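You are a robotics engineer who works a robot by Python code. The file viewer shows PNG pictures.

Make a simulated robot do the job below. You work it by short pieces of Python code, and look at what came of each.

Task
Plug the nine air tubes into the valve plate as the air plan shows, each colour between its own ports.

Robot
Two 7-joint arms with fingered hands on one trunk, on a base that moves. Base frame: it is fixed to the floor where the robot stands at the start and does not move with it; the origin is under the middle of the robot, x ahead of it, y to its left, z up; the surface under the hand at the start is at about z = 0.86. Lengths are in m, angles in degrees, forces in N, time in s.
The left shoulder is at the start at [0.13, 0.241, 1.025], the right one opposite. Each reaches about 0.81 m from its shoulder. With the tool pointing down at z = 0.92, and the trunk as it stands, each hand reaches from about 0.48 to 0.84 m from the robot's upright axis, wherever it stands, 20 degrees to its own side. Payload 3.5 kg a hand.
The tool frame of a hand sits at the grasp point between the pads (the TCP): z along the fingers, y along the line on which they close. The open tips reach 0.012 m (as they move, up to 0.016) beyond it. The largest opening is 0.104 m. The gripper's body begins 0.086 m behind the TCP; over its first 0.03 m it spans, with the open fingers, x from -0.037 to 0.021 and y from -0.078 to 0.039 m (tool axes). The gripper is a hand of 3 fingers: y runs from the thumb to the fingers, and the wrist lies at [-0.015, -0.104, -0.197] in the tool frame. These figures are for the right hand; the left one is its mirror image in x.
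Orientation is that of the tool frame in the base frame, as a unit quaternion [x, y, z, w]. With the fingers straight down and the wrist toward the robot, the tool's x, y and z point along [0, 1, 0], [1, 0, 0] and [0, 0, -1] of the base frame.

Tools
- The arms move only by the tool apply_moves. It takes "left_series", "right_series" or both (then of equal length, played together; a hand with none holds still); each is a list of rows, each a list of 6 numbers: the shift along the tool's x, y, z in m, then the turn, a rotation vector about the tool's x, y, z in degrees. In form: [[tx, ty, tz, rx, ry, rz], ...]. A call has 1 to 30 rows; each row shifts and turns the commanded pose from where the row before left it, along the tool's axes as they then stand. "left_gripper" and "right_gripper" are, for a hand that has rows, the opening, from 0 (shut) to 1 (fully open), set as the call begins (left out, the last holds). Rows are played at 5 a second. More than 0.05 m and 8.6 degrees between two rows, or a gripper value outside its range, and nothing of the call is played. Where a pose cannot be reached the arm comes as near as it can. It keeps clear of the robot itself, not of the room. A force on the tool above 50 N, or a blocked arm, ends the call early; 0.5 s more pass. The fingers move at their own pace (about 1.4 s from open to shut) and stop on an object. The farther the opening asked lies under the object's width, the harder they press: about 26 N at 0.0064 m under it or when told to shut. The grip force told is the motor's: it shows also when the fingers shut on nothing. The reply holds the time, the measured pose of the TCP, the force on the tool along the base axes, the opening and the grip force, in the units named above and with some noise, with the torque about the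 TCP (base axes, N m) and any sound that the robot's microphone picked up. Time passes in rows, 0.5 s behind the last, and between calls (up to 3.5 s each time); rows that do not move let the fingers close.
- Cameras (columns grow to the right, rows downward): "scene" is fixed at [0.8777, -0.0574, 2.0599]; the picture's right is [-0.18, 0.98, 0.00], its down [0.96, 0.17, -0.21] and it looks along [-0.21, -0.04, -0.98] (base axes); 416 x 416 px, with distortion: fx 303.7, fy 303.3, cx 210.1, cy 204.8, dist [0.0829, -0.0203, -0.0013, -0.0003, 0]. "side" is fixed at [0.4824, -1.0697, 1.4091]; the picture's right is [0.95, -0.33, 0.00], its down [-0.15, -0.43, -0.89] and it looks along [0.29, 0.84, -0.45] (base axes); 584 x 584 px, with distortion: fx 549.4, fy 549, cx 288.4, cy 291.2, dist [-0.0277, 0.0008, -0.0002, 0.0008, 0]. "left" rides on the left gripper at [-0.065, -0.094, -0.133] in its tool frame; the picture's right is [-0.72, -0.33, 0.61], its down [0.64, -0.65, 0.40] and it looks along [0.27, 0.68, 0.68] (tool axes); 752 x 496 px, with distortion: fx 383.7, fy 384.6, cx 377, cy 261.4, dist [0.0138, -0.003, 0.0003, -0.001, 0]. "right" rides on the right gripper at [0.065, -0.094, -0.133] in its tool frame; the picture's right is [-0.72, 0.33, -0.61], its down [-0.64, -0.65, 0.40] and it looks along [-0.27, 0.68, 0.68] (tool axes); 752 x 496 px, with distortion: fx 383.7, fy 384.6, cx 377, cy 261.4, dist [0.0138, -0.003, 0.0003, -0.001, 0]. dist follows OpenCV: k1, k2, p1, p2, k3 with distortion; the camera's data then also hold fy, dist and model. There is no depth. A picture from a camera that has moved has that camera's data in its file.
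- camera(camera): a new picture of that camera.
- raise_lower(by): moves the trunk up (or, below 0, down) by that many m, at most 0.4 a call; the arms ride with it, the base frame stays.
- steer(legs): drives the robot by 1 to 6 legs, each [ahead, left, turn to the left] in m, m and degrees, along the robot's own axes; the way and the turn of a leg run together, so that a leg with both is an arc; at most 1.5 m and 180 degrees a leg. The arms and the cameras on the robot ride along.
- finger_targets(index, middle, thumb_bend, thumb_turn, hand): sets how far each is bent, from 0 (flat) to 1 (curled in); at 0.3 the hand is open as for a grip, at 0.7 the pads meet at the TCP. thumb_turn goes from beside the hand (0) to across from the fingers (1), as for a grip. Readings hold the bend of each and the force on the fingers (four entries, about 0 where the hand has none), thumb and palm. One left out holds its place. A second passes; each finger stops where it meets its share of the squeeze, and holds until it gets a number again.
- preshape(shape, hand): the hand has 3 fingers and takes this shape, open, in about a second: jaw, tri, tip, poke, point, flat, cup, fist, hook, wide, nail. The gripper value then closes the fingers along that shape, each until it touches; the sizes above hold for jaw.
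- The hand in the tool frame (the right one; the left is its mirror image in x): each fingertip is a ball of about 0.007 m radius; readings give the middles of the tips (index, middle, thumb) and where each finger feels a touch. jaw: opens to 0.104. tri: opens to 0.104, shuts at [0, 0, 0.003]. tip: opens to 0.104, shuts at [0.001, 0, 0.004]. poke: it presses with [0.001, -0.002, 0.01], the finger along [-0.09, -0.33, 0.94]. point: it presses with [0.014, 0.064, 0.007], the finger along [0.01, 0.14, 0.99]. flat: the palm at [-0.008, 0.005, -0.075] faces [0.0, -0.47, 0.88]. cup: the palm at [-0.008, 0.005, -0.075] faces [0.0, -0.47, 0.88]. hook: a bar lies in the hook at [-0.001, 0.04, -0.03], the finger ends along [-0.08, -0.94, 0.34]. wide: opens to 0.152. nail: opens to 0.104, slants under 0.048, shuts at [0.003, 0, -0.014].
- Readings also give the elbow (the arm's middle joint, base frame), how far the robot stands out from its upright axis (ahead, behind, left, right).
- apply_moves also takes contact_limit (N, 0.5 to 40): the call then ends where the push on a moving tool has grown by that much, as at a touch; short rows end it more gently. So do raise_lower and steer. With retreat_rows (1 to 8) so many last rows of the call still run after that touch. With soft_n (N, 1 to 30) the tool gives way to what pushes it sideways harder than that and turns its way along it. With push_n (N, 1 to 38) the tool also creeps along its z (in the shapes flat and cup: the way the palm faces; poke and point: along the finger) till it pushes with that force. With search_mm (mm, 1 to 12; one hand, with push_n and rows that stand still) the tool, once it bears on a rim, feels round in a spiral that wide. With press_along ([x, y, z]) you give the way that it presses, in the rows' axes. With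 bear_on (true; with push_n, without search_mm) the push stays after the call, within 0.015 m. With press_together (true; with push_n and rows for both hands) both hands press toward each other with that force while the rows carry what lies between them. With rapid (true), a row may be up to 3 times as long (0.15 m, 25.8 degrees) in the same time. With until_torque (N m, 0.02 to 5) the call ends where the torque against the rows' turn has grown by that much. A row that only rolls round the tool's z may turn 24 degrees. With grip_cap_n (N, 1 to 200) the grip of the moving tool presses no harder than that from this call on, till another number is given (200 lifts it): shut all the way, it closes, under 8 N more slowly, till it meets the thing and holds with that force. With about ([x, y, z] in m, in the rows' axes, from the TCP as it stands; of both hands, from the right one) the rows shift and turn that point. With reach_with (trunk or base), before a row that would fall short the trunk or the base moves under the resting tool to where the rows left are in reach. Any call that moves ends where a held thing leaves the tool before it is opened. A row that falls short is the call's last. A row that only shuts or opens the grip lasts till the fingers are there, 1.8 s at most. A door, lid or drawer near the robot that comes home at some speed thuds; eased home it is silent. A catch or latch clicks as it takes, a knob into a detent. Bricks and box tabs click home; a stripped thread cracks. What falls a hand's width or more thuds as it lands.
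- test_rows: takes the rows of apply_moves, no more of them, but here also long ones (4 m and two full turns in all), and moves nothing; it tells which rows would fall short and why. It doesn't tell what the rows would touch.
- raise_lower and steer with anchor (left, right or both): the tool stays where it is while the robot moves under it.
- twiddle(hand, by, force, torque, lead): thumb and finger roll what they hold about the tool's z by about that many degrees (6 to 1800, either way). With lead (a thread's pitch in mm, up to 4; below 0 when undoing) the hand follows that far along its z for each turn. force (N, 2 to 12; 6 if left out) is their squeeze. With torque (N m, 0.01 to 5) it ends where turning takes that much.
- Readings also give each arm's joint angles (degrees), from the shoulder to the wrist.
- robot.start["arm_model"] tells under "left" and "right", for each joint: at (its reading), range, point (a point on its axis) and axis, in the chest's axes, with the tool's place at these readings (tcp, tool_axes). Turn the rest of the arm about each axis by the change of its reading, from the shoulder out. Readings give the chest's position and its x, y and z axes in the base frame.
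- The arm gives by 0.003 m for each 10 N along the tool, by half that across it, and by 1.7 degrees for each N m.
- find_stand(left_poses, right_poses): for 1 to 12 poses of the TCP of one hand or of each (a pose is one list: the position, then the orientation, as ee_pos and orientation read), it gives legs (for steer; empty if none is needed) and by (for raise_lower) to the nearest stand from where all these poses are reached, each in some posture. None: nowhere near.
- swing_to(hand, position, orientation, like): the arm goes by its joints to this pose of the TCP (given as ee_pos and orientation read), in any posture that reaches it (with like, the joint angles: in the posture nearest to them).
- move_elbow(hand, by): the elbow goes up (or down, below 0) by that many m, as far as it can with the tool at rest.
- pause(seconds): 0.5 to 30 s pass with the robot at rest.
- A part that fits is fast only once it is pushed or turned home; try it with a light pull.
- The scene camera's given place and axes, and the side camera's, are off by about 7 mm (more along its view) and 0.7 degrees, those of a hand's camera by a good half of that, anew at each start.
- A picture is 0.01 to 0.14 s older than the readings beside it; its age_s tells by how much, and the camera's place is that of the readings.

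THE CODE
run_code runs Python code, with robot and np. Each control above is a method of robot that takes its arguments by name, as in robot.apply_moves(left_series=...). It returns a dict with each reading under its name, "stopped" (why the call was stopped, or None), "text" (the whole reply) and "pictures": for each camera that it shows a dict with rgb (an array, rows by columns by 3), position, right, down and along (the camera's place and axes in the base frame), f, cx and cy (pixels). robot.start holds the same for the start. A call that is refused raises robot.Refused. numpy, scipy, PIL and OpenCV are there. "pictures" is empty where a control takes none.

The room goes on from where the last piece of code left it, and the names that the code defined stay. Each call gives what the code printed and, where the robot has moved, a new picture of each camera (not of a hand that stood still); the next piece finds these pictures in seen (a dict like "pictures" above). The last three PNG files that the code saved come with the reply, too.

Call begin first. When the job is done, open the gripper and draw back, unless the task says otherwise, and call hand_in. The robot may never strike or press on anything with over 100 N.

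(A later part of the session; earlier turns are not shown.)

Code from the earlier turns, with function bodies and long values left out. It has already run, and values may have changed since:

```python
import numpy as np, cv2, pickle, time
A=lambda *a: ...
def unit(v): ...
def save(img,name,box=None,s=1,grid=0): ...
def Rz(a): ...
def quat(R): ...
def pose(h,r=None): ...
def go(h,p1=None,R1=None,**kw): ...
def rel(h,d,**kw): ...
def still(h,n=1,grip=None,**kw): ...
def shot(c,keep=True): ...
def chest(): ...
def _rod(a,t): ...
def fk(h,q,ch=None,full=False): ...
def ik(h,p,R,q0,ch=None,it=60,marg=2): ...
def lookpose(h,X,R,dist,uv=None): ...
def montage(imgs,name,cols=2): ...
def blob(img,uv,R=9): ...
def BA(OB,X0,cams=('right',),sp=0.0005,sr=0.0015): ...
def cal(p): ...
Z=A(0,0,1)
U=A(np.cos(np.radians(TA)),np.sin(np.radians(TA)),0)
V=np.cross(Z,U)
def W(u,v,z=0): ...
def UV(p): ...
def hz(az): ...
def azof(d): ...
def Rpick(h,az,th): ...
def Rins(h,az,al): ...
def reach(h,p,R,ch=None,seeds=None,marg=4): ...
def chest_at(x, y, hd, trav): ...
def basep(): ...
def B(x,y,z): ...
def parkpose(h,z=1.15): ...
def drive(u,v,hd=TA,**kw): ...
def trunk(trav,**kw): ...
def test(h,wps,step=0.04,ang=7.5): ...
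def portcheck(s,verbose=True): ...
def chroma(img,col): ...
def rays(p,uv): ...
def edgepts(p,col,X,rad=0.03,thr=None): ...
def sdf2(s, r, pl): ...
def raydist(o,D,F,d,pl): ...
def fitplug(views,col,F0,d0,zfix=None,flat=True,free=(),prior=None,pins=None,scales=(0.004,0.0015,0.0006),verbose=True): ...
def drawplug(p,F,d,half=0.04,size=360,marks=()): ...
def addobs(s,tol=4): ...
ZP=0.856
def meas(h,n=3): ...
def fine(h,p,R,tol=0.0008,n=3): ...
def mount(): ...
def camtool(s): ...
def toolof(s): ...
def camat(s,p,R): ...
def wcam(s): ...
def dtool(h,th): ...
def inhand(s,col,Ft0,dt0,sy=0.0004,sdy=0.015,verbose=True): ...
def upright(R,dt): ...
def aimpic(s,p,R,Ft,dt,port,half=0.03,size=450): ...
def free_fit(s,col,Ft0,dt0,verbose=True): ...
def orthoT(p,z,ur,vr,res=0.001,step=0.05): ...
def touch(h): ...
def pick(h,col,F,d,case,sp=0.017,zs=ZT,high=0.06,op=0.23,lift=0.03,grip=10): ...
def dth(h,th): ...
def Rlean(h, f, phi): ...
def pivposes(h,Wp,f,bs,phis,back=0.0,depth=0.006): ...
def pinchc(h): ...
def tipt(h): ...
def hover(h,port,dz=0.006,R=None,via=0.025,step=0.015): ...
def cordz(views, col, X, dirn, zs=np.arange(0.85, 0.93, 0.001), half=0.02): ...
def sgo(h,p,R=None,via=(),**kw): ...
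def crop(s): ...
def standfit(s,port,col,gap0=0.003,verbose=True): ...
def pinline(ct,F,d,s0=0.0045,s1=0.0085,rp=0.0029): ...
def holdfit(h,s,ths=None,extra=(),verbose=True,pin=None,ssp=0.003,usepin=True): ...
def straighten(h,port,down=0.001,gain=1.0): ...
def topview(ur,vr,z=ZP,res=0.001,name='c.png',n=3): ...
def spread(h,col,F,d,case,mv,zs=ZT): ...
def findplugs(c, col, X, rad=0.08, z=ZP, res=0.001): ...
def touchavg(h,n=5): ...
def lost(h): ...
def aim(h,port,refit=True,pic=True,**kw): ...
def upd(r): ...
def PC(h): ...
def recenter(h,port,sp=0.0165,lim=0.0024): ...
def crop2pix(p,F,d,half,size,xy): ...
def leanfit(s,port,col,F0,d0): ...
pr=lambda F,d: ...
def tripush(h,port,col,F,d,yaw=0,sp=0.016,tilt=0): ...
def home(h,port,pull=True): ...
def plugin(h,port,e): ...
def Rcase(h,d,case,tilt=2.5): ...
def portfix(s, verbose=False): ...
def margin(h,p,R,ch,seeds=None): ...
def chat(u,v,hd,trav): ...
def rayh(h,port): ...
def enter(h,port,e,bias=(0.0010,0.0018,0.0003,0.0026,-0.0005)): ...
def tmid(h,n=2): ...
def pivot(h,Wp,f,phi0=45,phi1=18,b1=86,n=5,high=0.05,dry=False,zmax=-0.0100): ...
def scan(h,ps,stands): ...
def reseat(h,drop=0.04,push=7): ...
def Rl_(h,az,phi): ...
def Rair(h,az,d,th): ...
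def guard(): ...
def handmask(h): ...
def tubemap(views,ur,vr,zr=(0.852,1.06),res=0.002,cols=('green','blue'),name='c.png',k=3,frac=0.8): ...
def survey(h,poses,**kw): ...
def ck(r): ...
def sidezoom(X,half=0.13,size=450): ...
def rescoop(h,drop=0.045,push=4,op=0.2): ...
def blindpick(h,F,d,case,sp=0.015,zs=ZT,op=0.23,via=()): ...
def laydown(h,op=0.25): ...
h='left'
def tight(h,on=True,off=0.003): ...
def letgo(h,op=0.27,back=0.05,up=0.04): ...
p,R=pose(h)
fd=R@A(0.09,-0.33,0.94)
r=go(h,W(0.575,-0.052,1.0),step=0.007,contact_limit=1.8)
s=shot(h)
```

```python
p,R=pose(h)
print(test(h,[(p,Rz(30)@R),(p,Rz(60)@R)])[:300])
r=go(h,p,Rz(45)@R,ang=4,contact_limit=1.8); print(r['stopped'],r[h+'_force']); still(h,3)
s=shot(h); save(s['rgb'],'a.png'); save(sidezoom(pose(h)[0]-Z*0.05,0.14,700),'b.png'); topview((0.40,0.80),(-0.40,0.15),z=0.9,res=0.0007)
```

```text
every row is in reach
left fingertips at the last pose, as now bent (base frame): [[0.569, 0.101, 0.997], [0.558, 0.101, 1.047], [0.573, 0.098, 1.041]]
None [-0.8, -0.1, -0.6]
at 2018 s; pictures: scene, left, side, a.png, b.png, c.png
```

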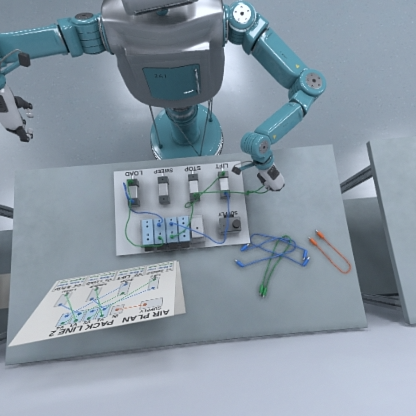

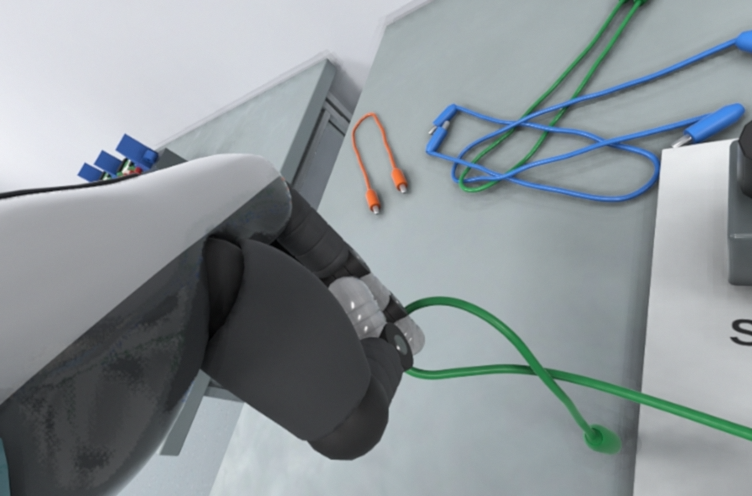

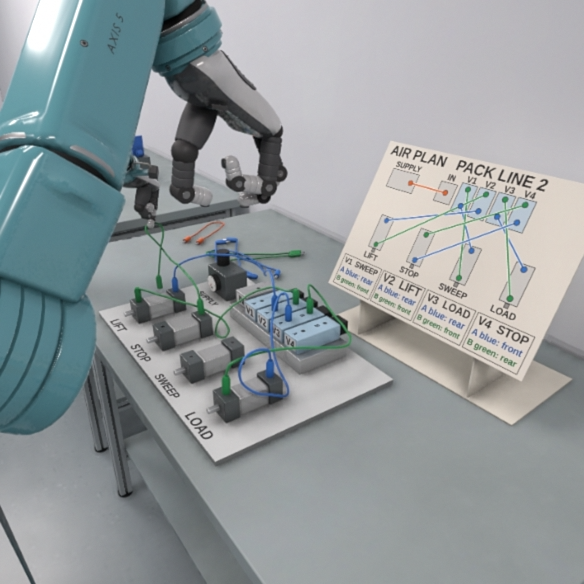

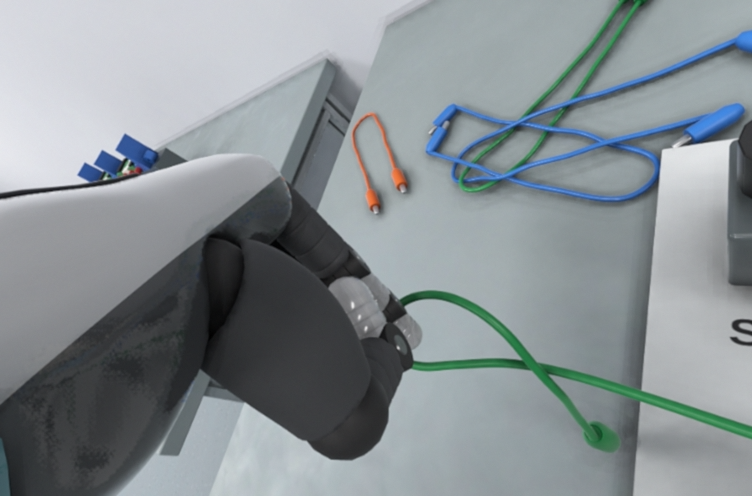

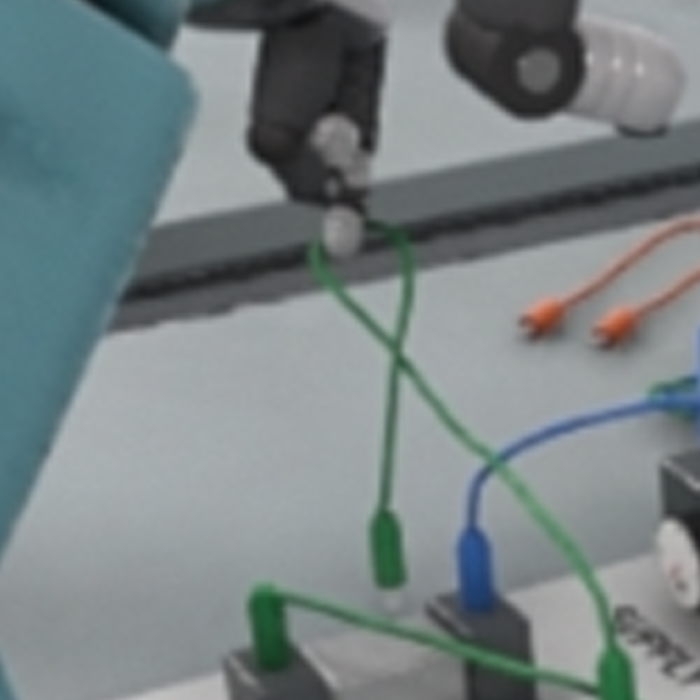

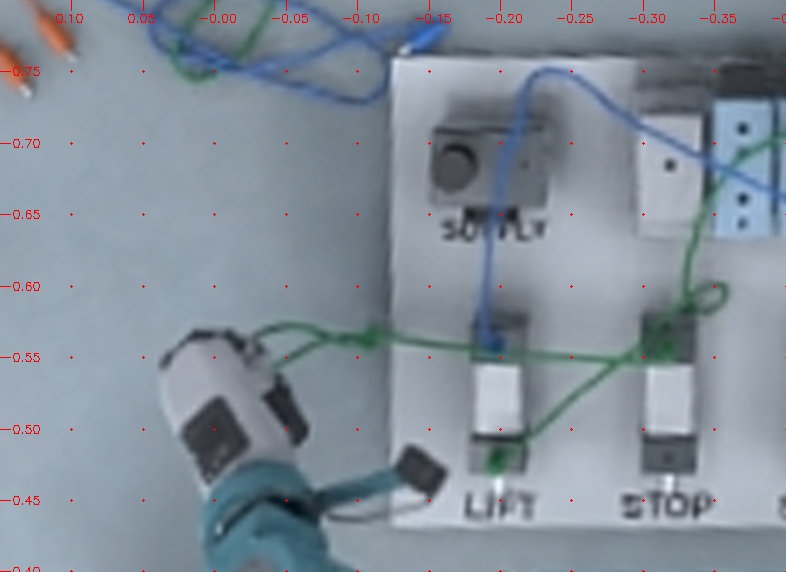

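```python
r=rel(h,V*0.03,step=0.006,contact_limit=1.5); print(r['stopped'],r[h+'_force'],UV(pose(h)[0])); s=shot(h); a=[s['rgb']]
r=rel(h,-Z*0.05+V*0.008,step=0.008,contact_limit=1.5); print(r['stopped'],r[h+'_force'],UV(pose(h)[0])); still(h,1); a.append(shot(h)['rgb'])
save(np.hstack(a),'a.png'); save(sidezoom(pose(h)[0]-Z*0.05,0.14,700),'b.png'); topview((0.40,0.80),(-0.40,0.15),res=0.0007)
```

```text
(touch)
stopped in row 5 (left hand): the force on the tool changed by as much as was asked; the commanded pose now lies on the row's line, as far along as the tool got [0.5, -1.7, -0.3] [ 0.5745 -0.033   0.9991]
  (touch)
stopped in row 7 (left hand): the force on the tool changed by as much as was asked; the commanded pose now lies on the row's line, as far along as the tool got [1.3, -2.1, 0.7] [ 0.5754 -0.026   0.952 ]
at 2027 s; pictures: scene, left, side, a.png, b.png, c.png
```

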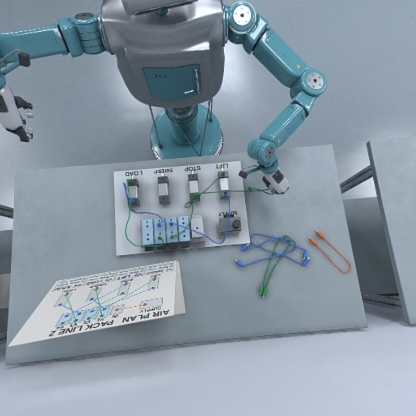

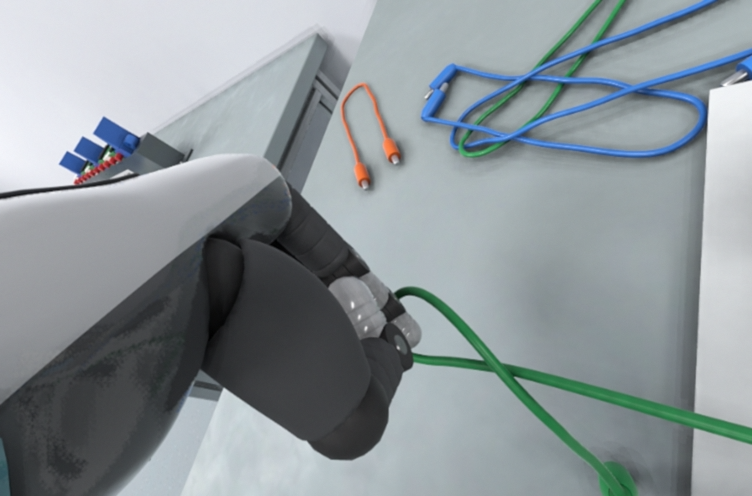

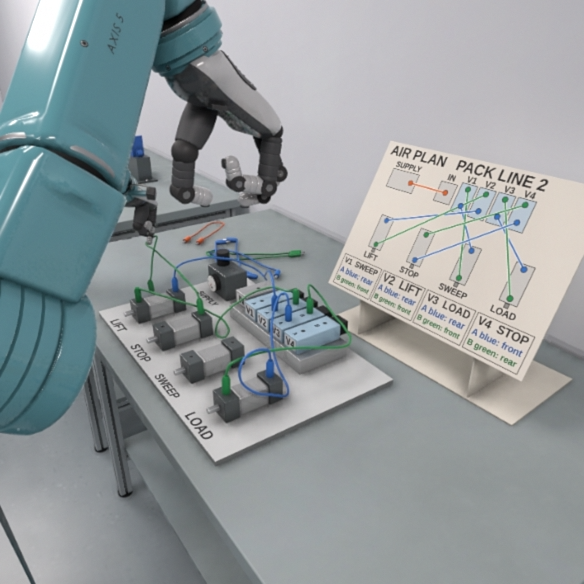

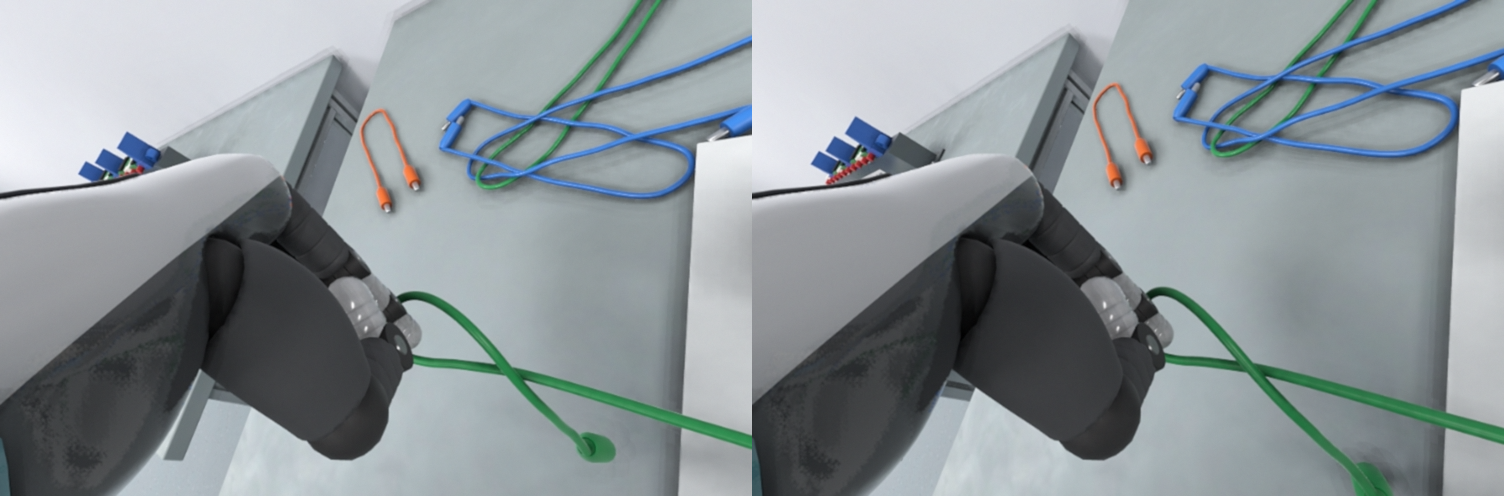

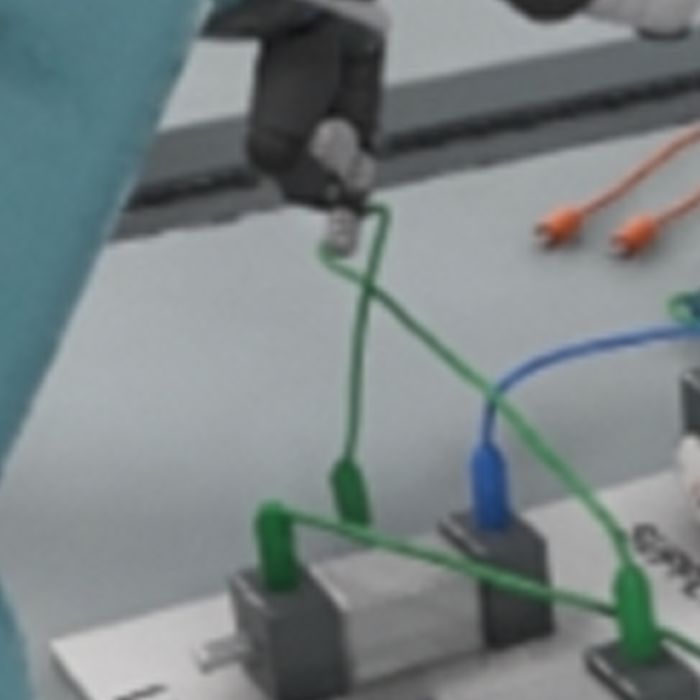

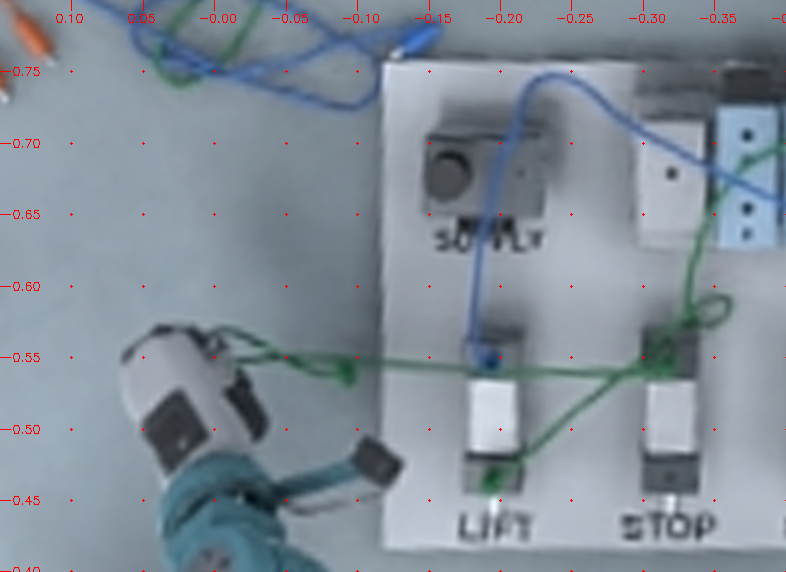

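```python
a=[]
for q in [(0.61,-0.033,0.945),(0.635,-0.038,0.915),(0.645,-0.040,0.885)]:
    r=go(h,W(*q),step=0.008,contact_limit=2.0); print(r['stopped'],r[h+'_force'],UV(pose(h)[0])); a.append(cv2.resize(shot(h)['rgb'],(500,330)))
    if r['stopped']: break
save(np.hstack(a),'a.png'); save(sidezoom(pose(h)[0]-Z*0.02,0.14,700),'b.png'); topview((0.40,0.80),(-0.40,0.15),res=0.0007)
```

```text
None [0.4, -0.9, 0.5] [ 0.6087 -0.033   0.9449]
None [-0.1, -0.9, 0.3] [ 0.6359 -0.0395  0.9156]
None [-0.4, -2.3, 0.4] [ 0.6448 -0.0389  0.8864]
at 2034 s; pictures: scene, left, side, a.png, b.png, c.png
```

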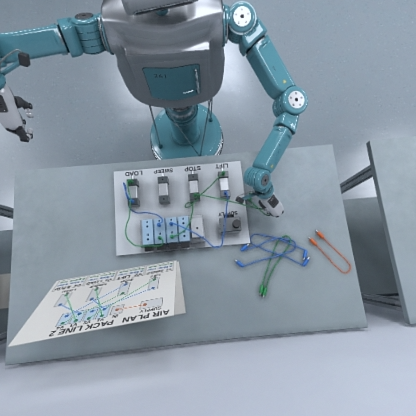

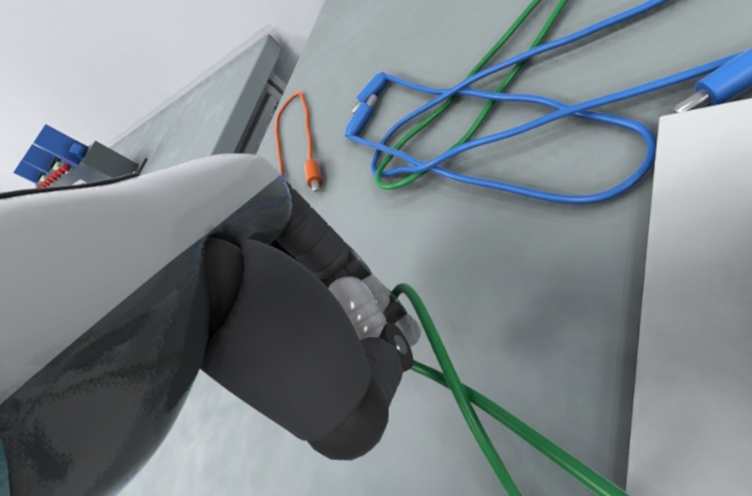

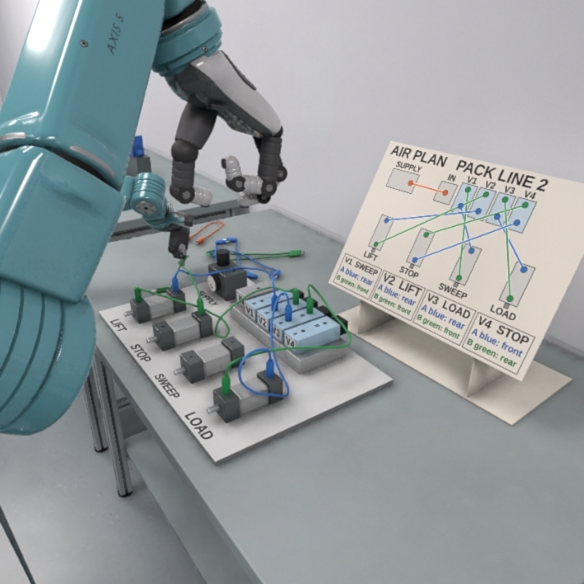

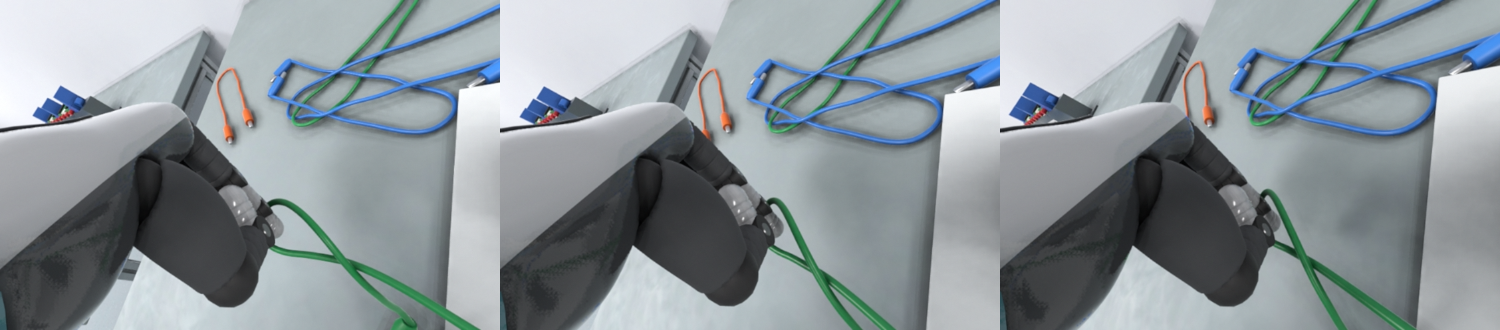

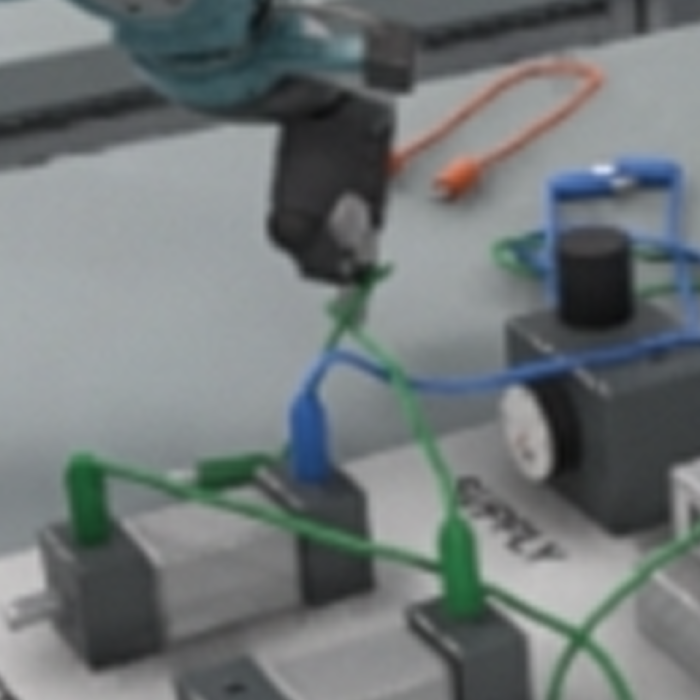

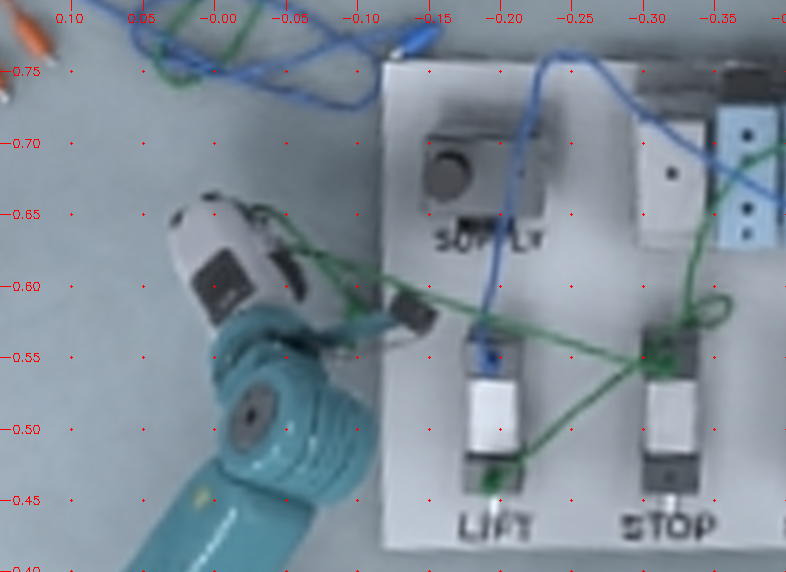

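```python
a=[]; p,R=pose(h)
r=ck(go(h,p-V*0.02-U*0.006,Rz(15)@R,step=0.006,ang=4,contact_limit=4)); still(h,3); a.append(cv2.resize(shot(h)['rgb'],(500,330)))
r=ck(rel(h,Z*0.03-V*0.006,step=0.008,contact_limit=2)); still(h,3); a.append(cv2.resize(shot(h)['rgb'],(500,330)))
r=ck(rel(h,Z*0.02,step=0.008,contact_limit=2)); still(h,3); a.append(cv2.resize(shot(h)['rgb'],(500,330)))
save(np.hstack(a),'a.png'); save(sidezoom(pose(h)[0]-Z*0.02,0.14,700),'b.png'); topview((0.40,0.80),(-0.40,0.15),res=0.0007)
```

```text
at 2040 s; pictures: scene, left, side, a.png, b.png, c.png
```

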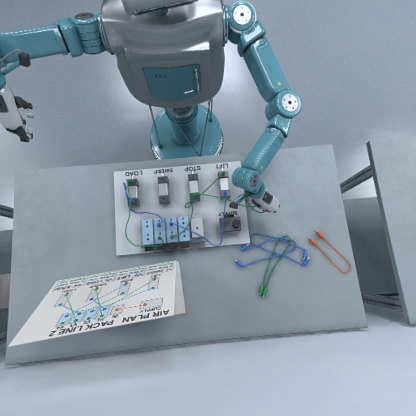

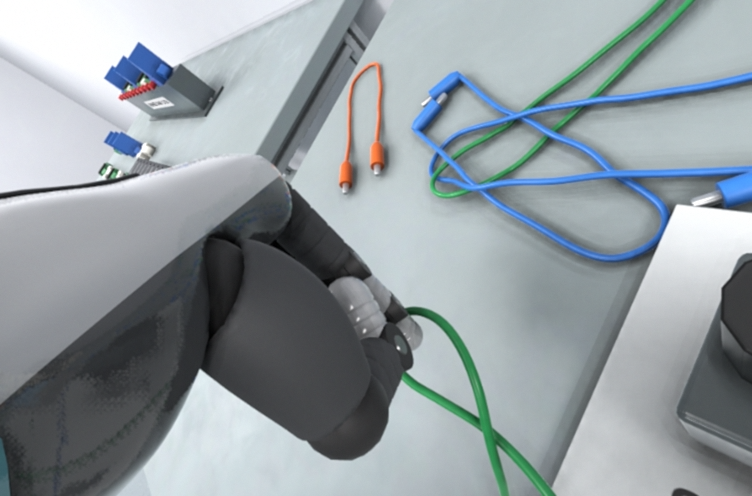

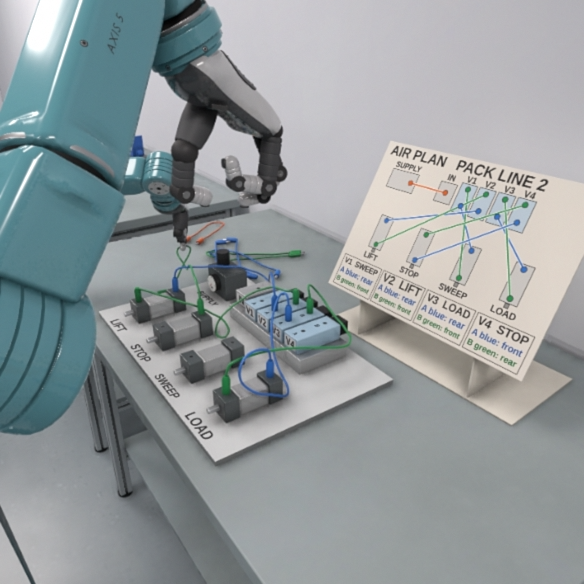

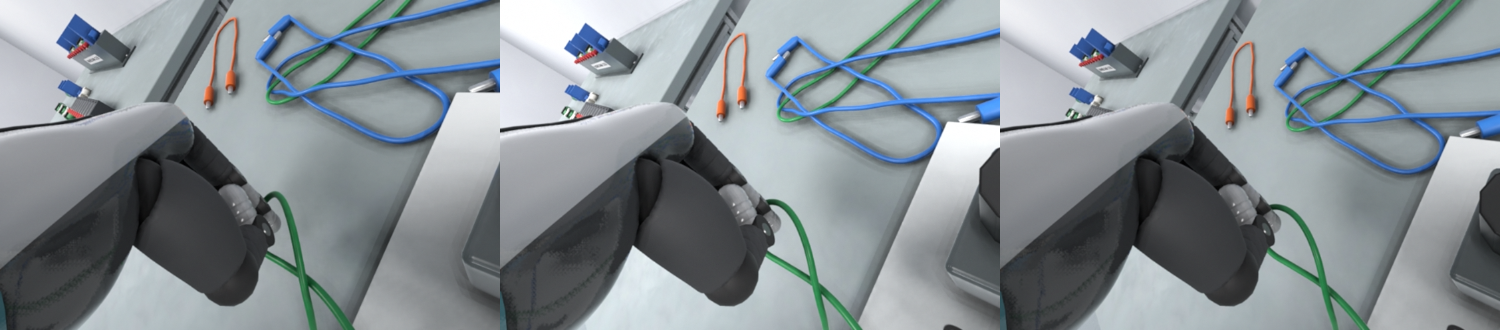

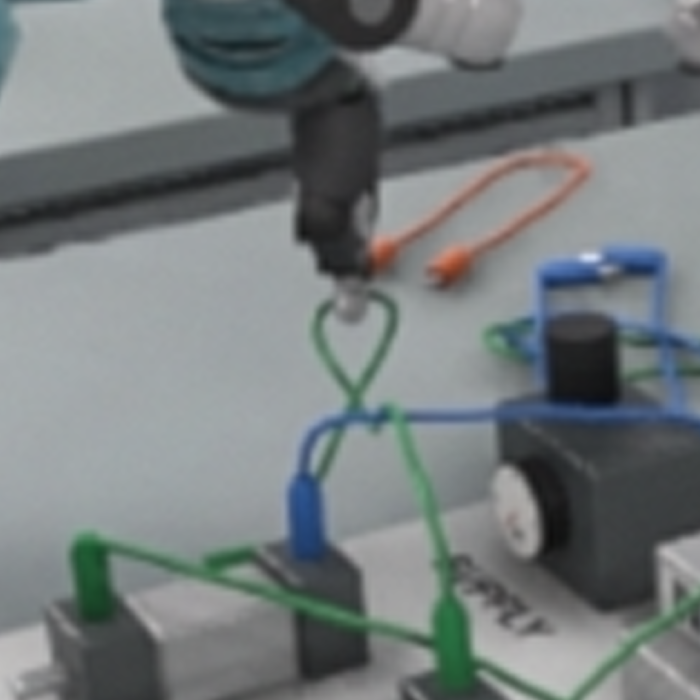

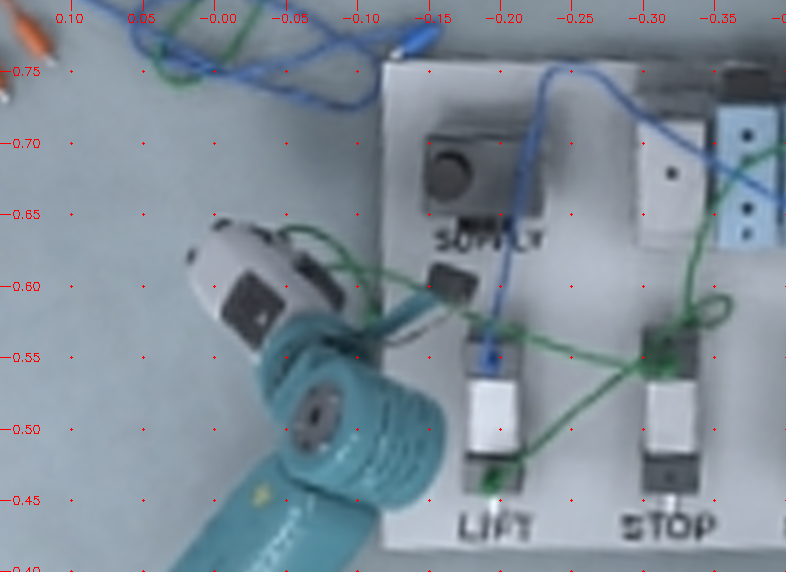

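```python
a=[]
r=ck(rel(h,Z*0.03-V*0.004,step=0.008,contact_limit=2)); still(h,3); a.append(cv2.resize(shot(h)['rgb'],(500,330)))
r=ck(rel(h,Z*0.04,step=0.01,contact_limit=2)); still(h,2); a.append(cv2.resize(shot(h)['rgb'],(500,330)))
save(np.hstack(a),'a.png'); save(sidezoom(pose(h)[0]-Z*0.06,0.14,700),'b.png'); topview((0.40,0.80),(-0.40,0.15),res=0.0007)
```

```text
at 2046 s; pictures: scene, left, side, a.png, b.png, c.png
```

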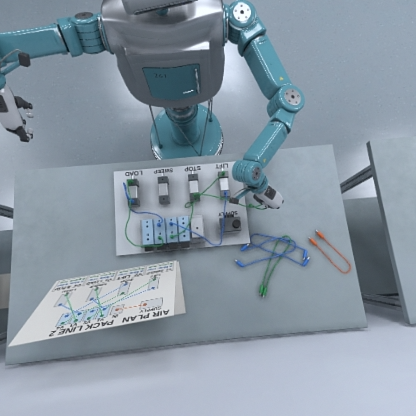

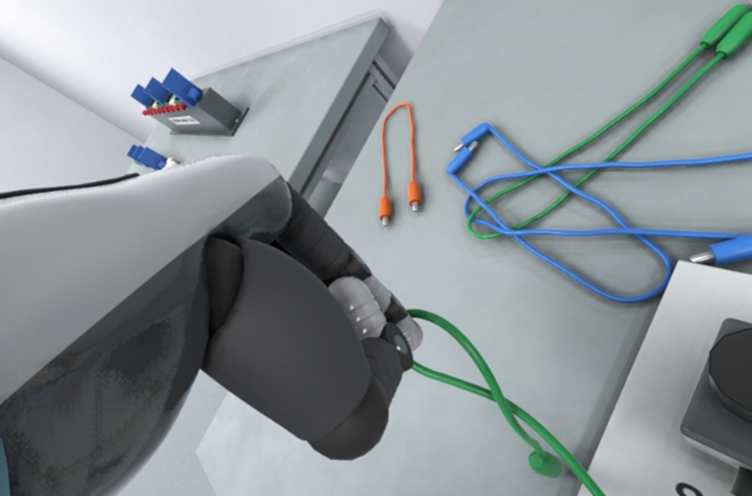

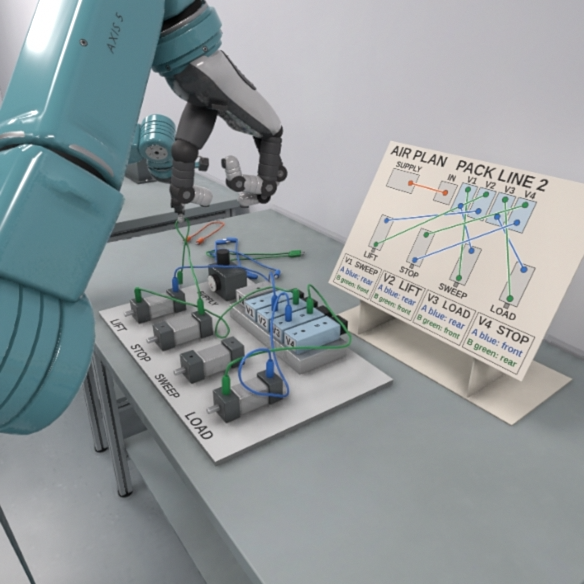

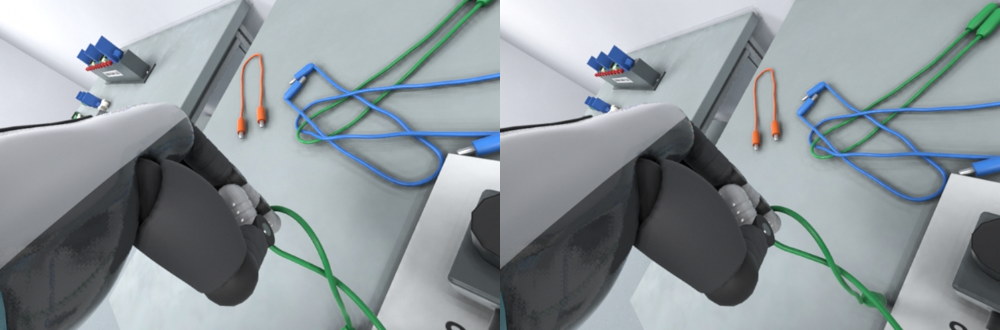

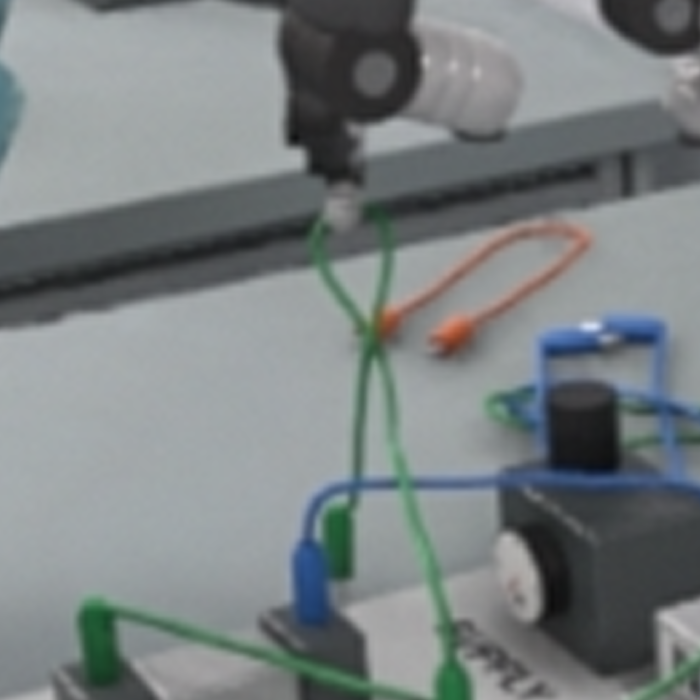

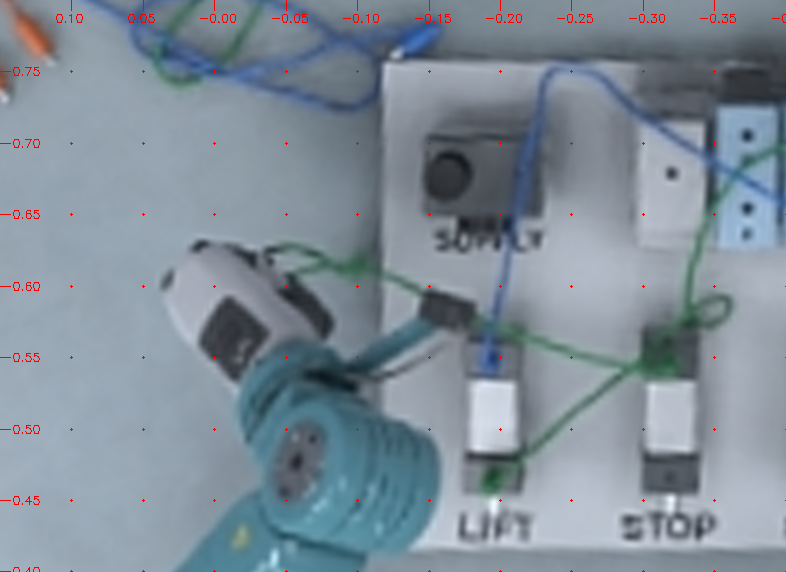

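```python
p,R=pose(h); print(UV(p))
from scipy.spatial.transform import Rotation as Rot_
def Rax(ax,deg): return Rot_.from_rotvec(unit(np.asarray(ax,float))*np.radians(deg)).as_matrix()
R1=Rax(U,-35)@Rz(-15)@R; fd=R1@A(0.09,-0.33,0.94); print(UV(fd))
p1=W(0.60,-0.036,0.975)
print(test(h,[(p1,R),(p1,R1),(p1-fd*0.06,R1)])[:400])
```

```text
[ 0.6387 -0.0683  1.0047]
[-0.2971 -0.6765 -0.6743]
every row is in reach
left fingertips at the last pose, as now bent (base frame): [[0.596, 0.166, 1.014], [0.577, 0.195, 1.052], [0.591, 0.187, 1.053]]
at 2047 s; pictures: scene, side
```

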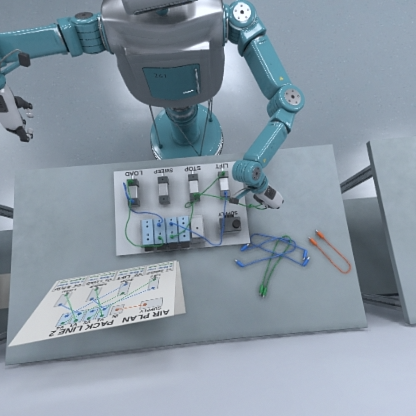

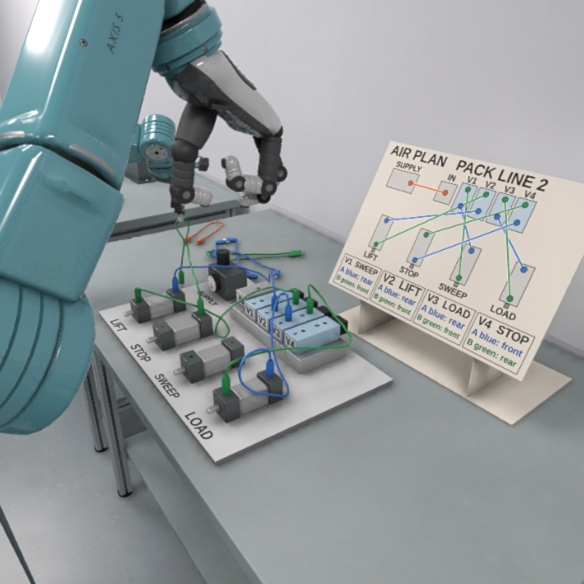

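```python
a=[]
r=go(h,W(0.60,-0.040,0.995),R,step=0.01,contact_limit=2); print(r['stopped'],r[h+'_force'])
r=go(h,p1,R,step=0.008,contact_limit=2); print(r['stopped'],r[h+'_force']); a.append(cv2.resize(shot(h)['rgb'],(500,330)))
r=go(h,pose(h)[0],R1,ang=5,contact_limit=3); print(r['stopped'],r[h+'_force']); a.append(cv2.resize(shot(h)['rgb'],(500,330)))
r=rel(h,-fd*0.04,step=0.006,contact_limit=2.5); print(r['stopped'],r[h+'_force']); still(h,3); a.append(cv2.resize(shot(h)['rgb'],(500,330)))
save(np.hstack(a),'a.png'); save(sidezoom(pose(h)[0]-Z*0.06,0.14,700),'b.png'); topview((0.40,0.80),(-0.40,0.15),res=0.0007)
```

```text
None [0.3, 0.1, -1.0]
None [0.4, -0.2, 0.1]
None [0.2, 0.3, -0.5]
None [-0.6, 0.7, 0.5]
at 2056 s; pictures: scene, left, side, a.png, b.png, c.png
```

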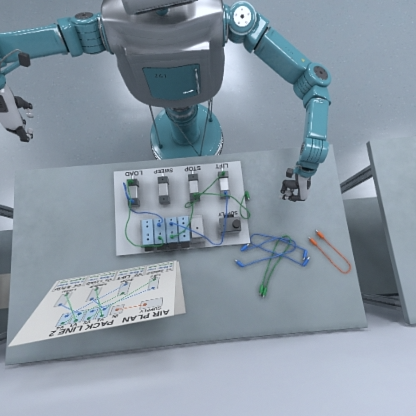

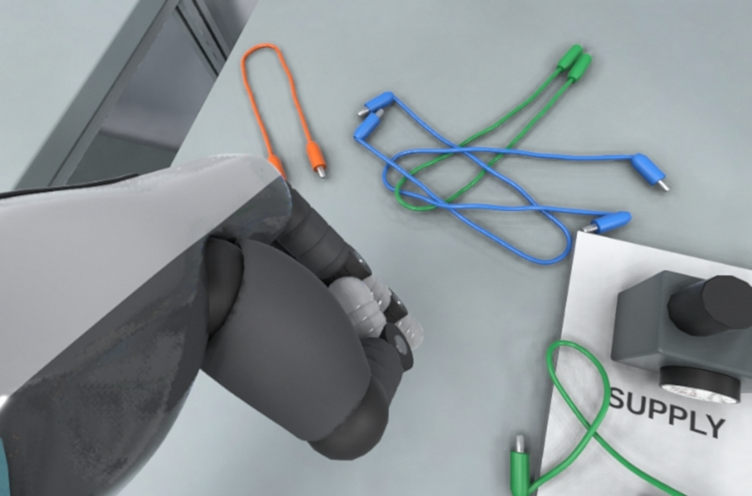

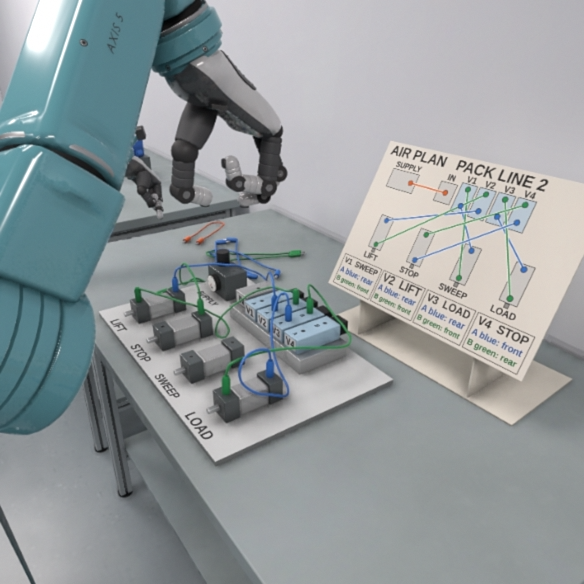

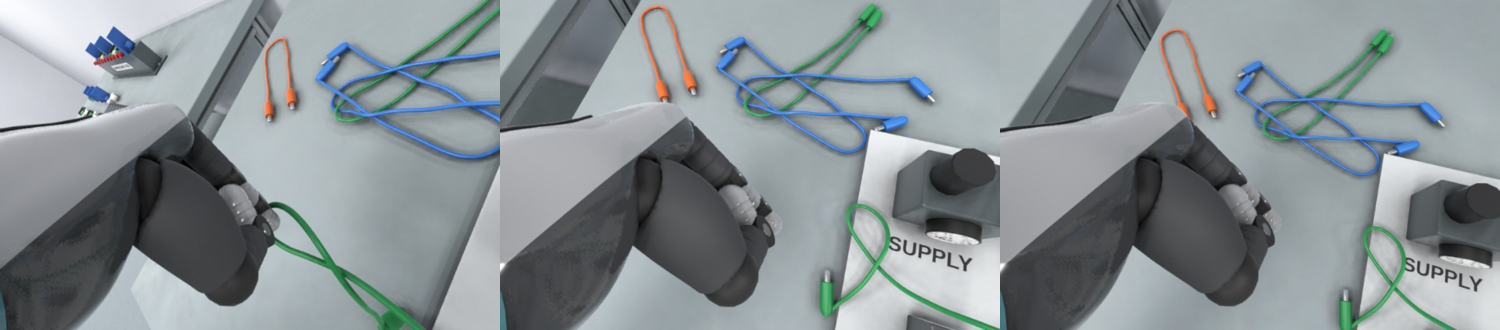

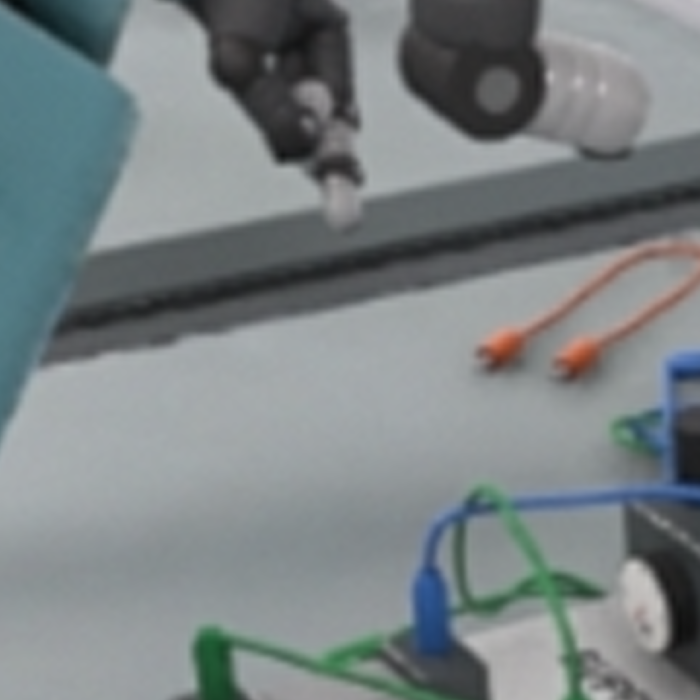

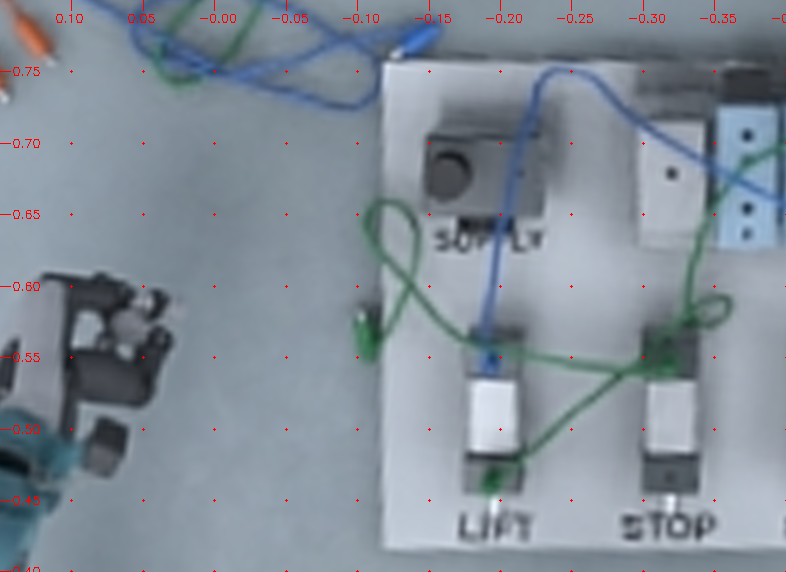

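```python
VW=[]
for (u,v,z,az,phi) in [(0.60,-0.06,0.99,-90,35),(0.55,-0.10,1.0,-90,5),(0.55,-0.06,0.97,-60,20)]:
    sgo(h,W(u,v,z),Rl_(h,az,phi)); still(h,1); VW.append(wcam(shot(h)))
save(np.hstack([cv2.resize(c['rgb'],(600,396)) for c in VW]),'a.png')
o=tubemap(VW,(0.50,0.70),(-0.26,-0.04),res=0.001,cols=('green',),k=3,zr=(0.852,0.98))
L=findplugs(VW[1],'green',W(0.565,-0.107,ZP),0.04)
```

```text
<string>:12: RuntimeWarning: invalid value encountered in cast
  plug green [ 0.5758 -0.1044] az rel 11 score 101
at 2062 s; pictures: scene, left, side, a.png, c.png
```

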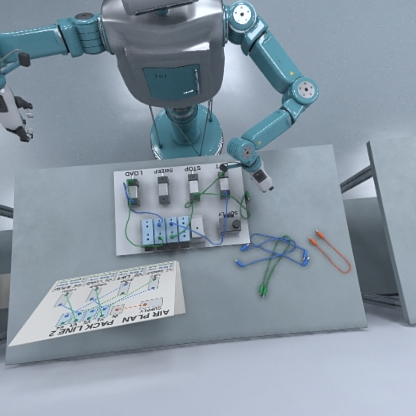

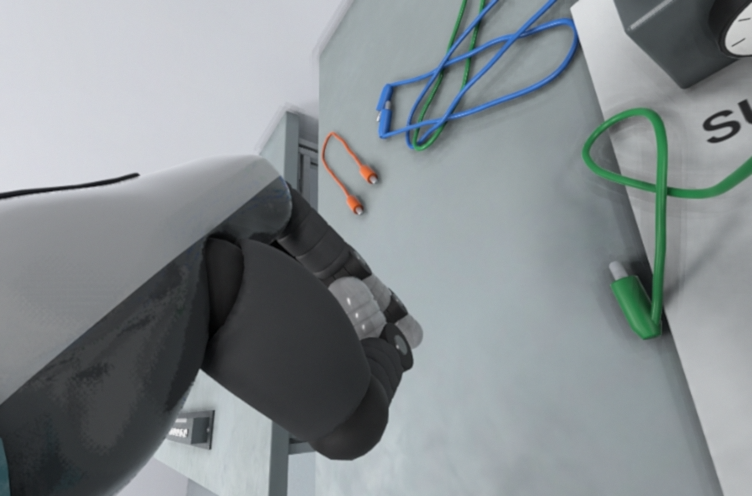

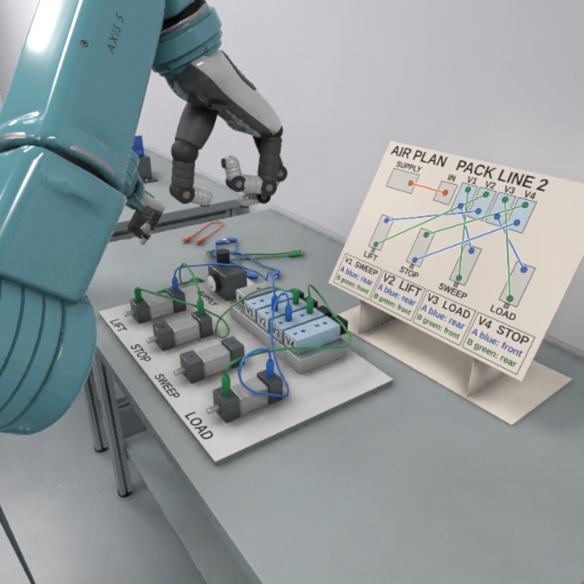

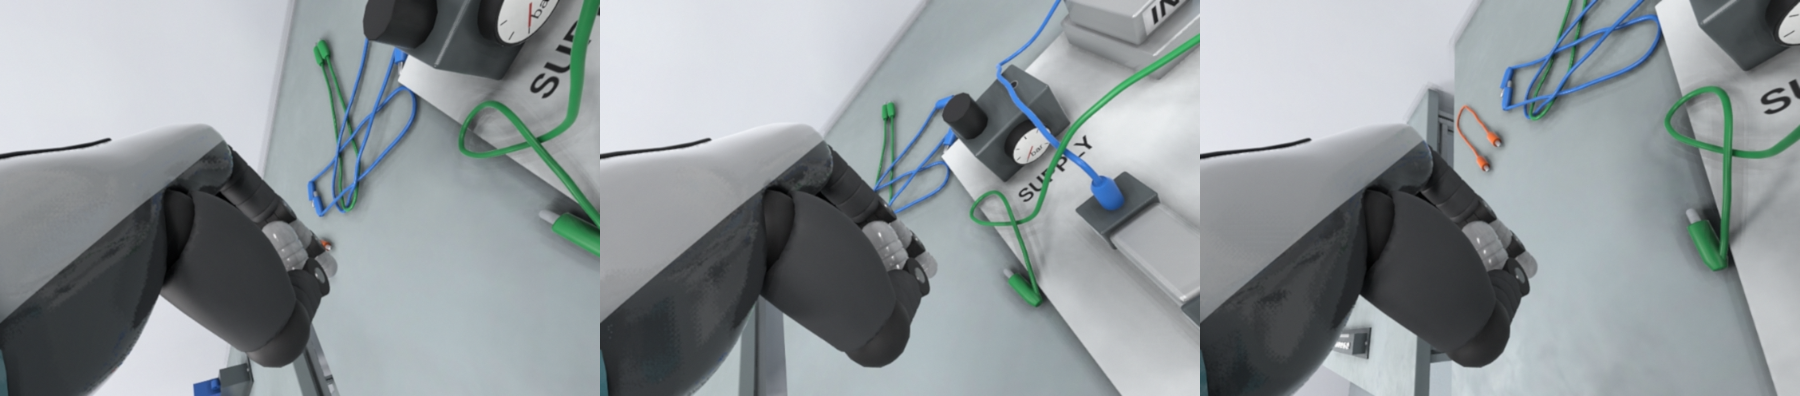

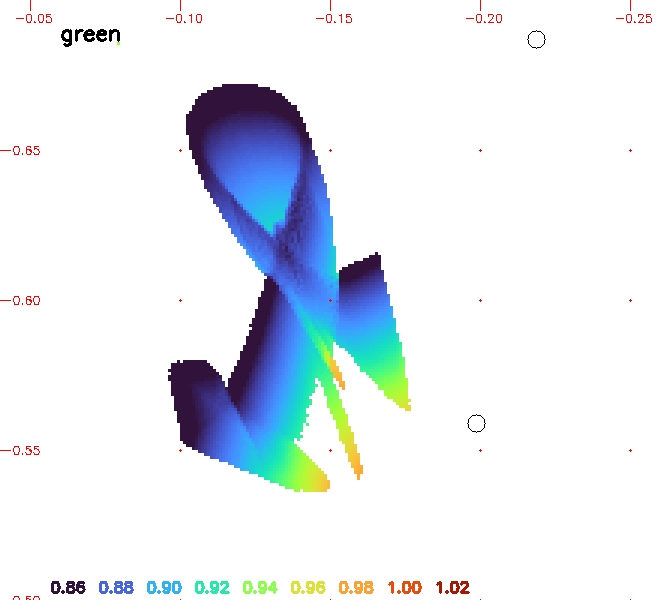

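```python
R=Rl_(h,-72,6); tipo=R@A(-0.001,-0.002,0.003)   # ball centre in base, from TCP
def ball(u,v,z): return W(u,v,z)-tipo
sgo(h,ball(0.553,-0.135,0.93),R); a=[cv2.resize(shot(h)['rgb'],(500,330))]
r=go(h,ball(0.553,-0.135,0.8640),R,step=0.006,contact_limit=2); print(r['stopped'],UV(pose(h)[0]+tipo)); zt=(pose(h)[0]+tipo)[2]
rel(h,Z*0.0012); a.append(cv2.resize(shot(h)['rgb'],(500,330)))
save(np.hstack(a),'a.png'); save(shot(h)['rgb'],'b.png')
```

```text
(touch)
stopped in row 12 (left hand): the force on the tool changed by as much as was asked; the commanded pose now lies on the row's line, as far along as the tool got [ 0.5519 -0.1348  0.8679]
at 2067 s; pictures: scene, left, side, a.png, b.png
```

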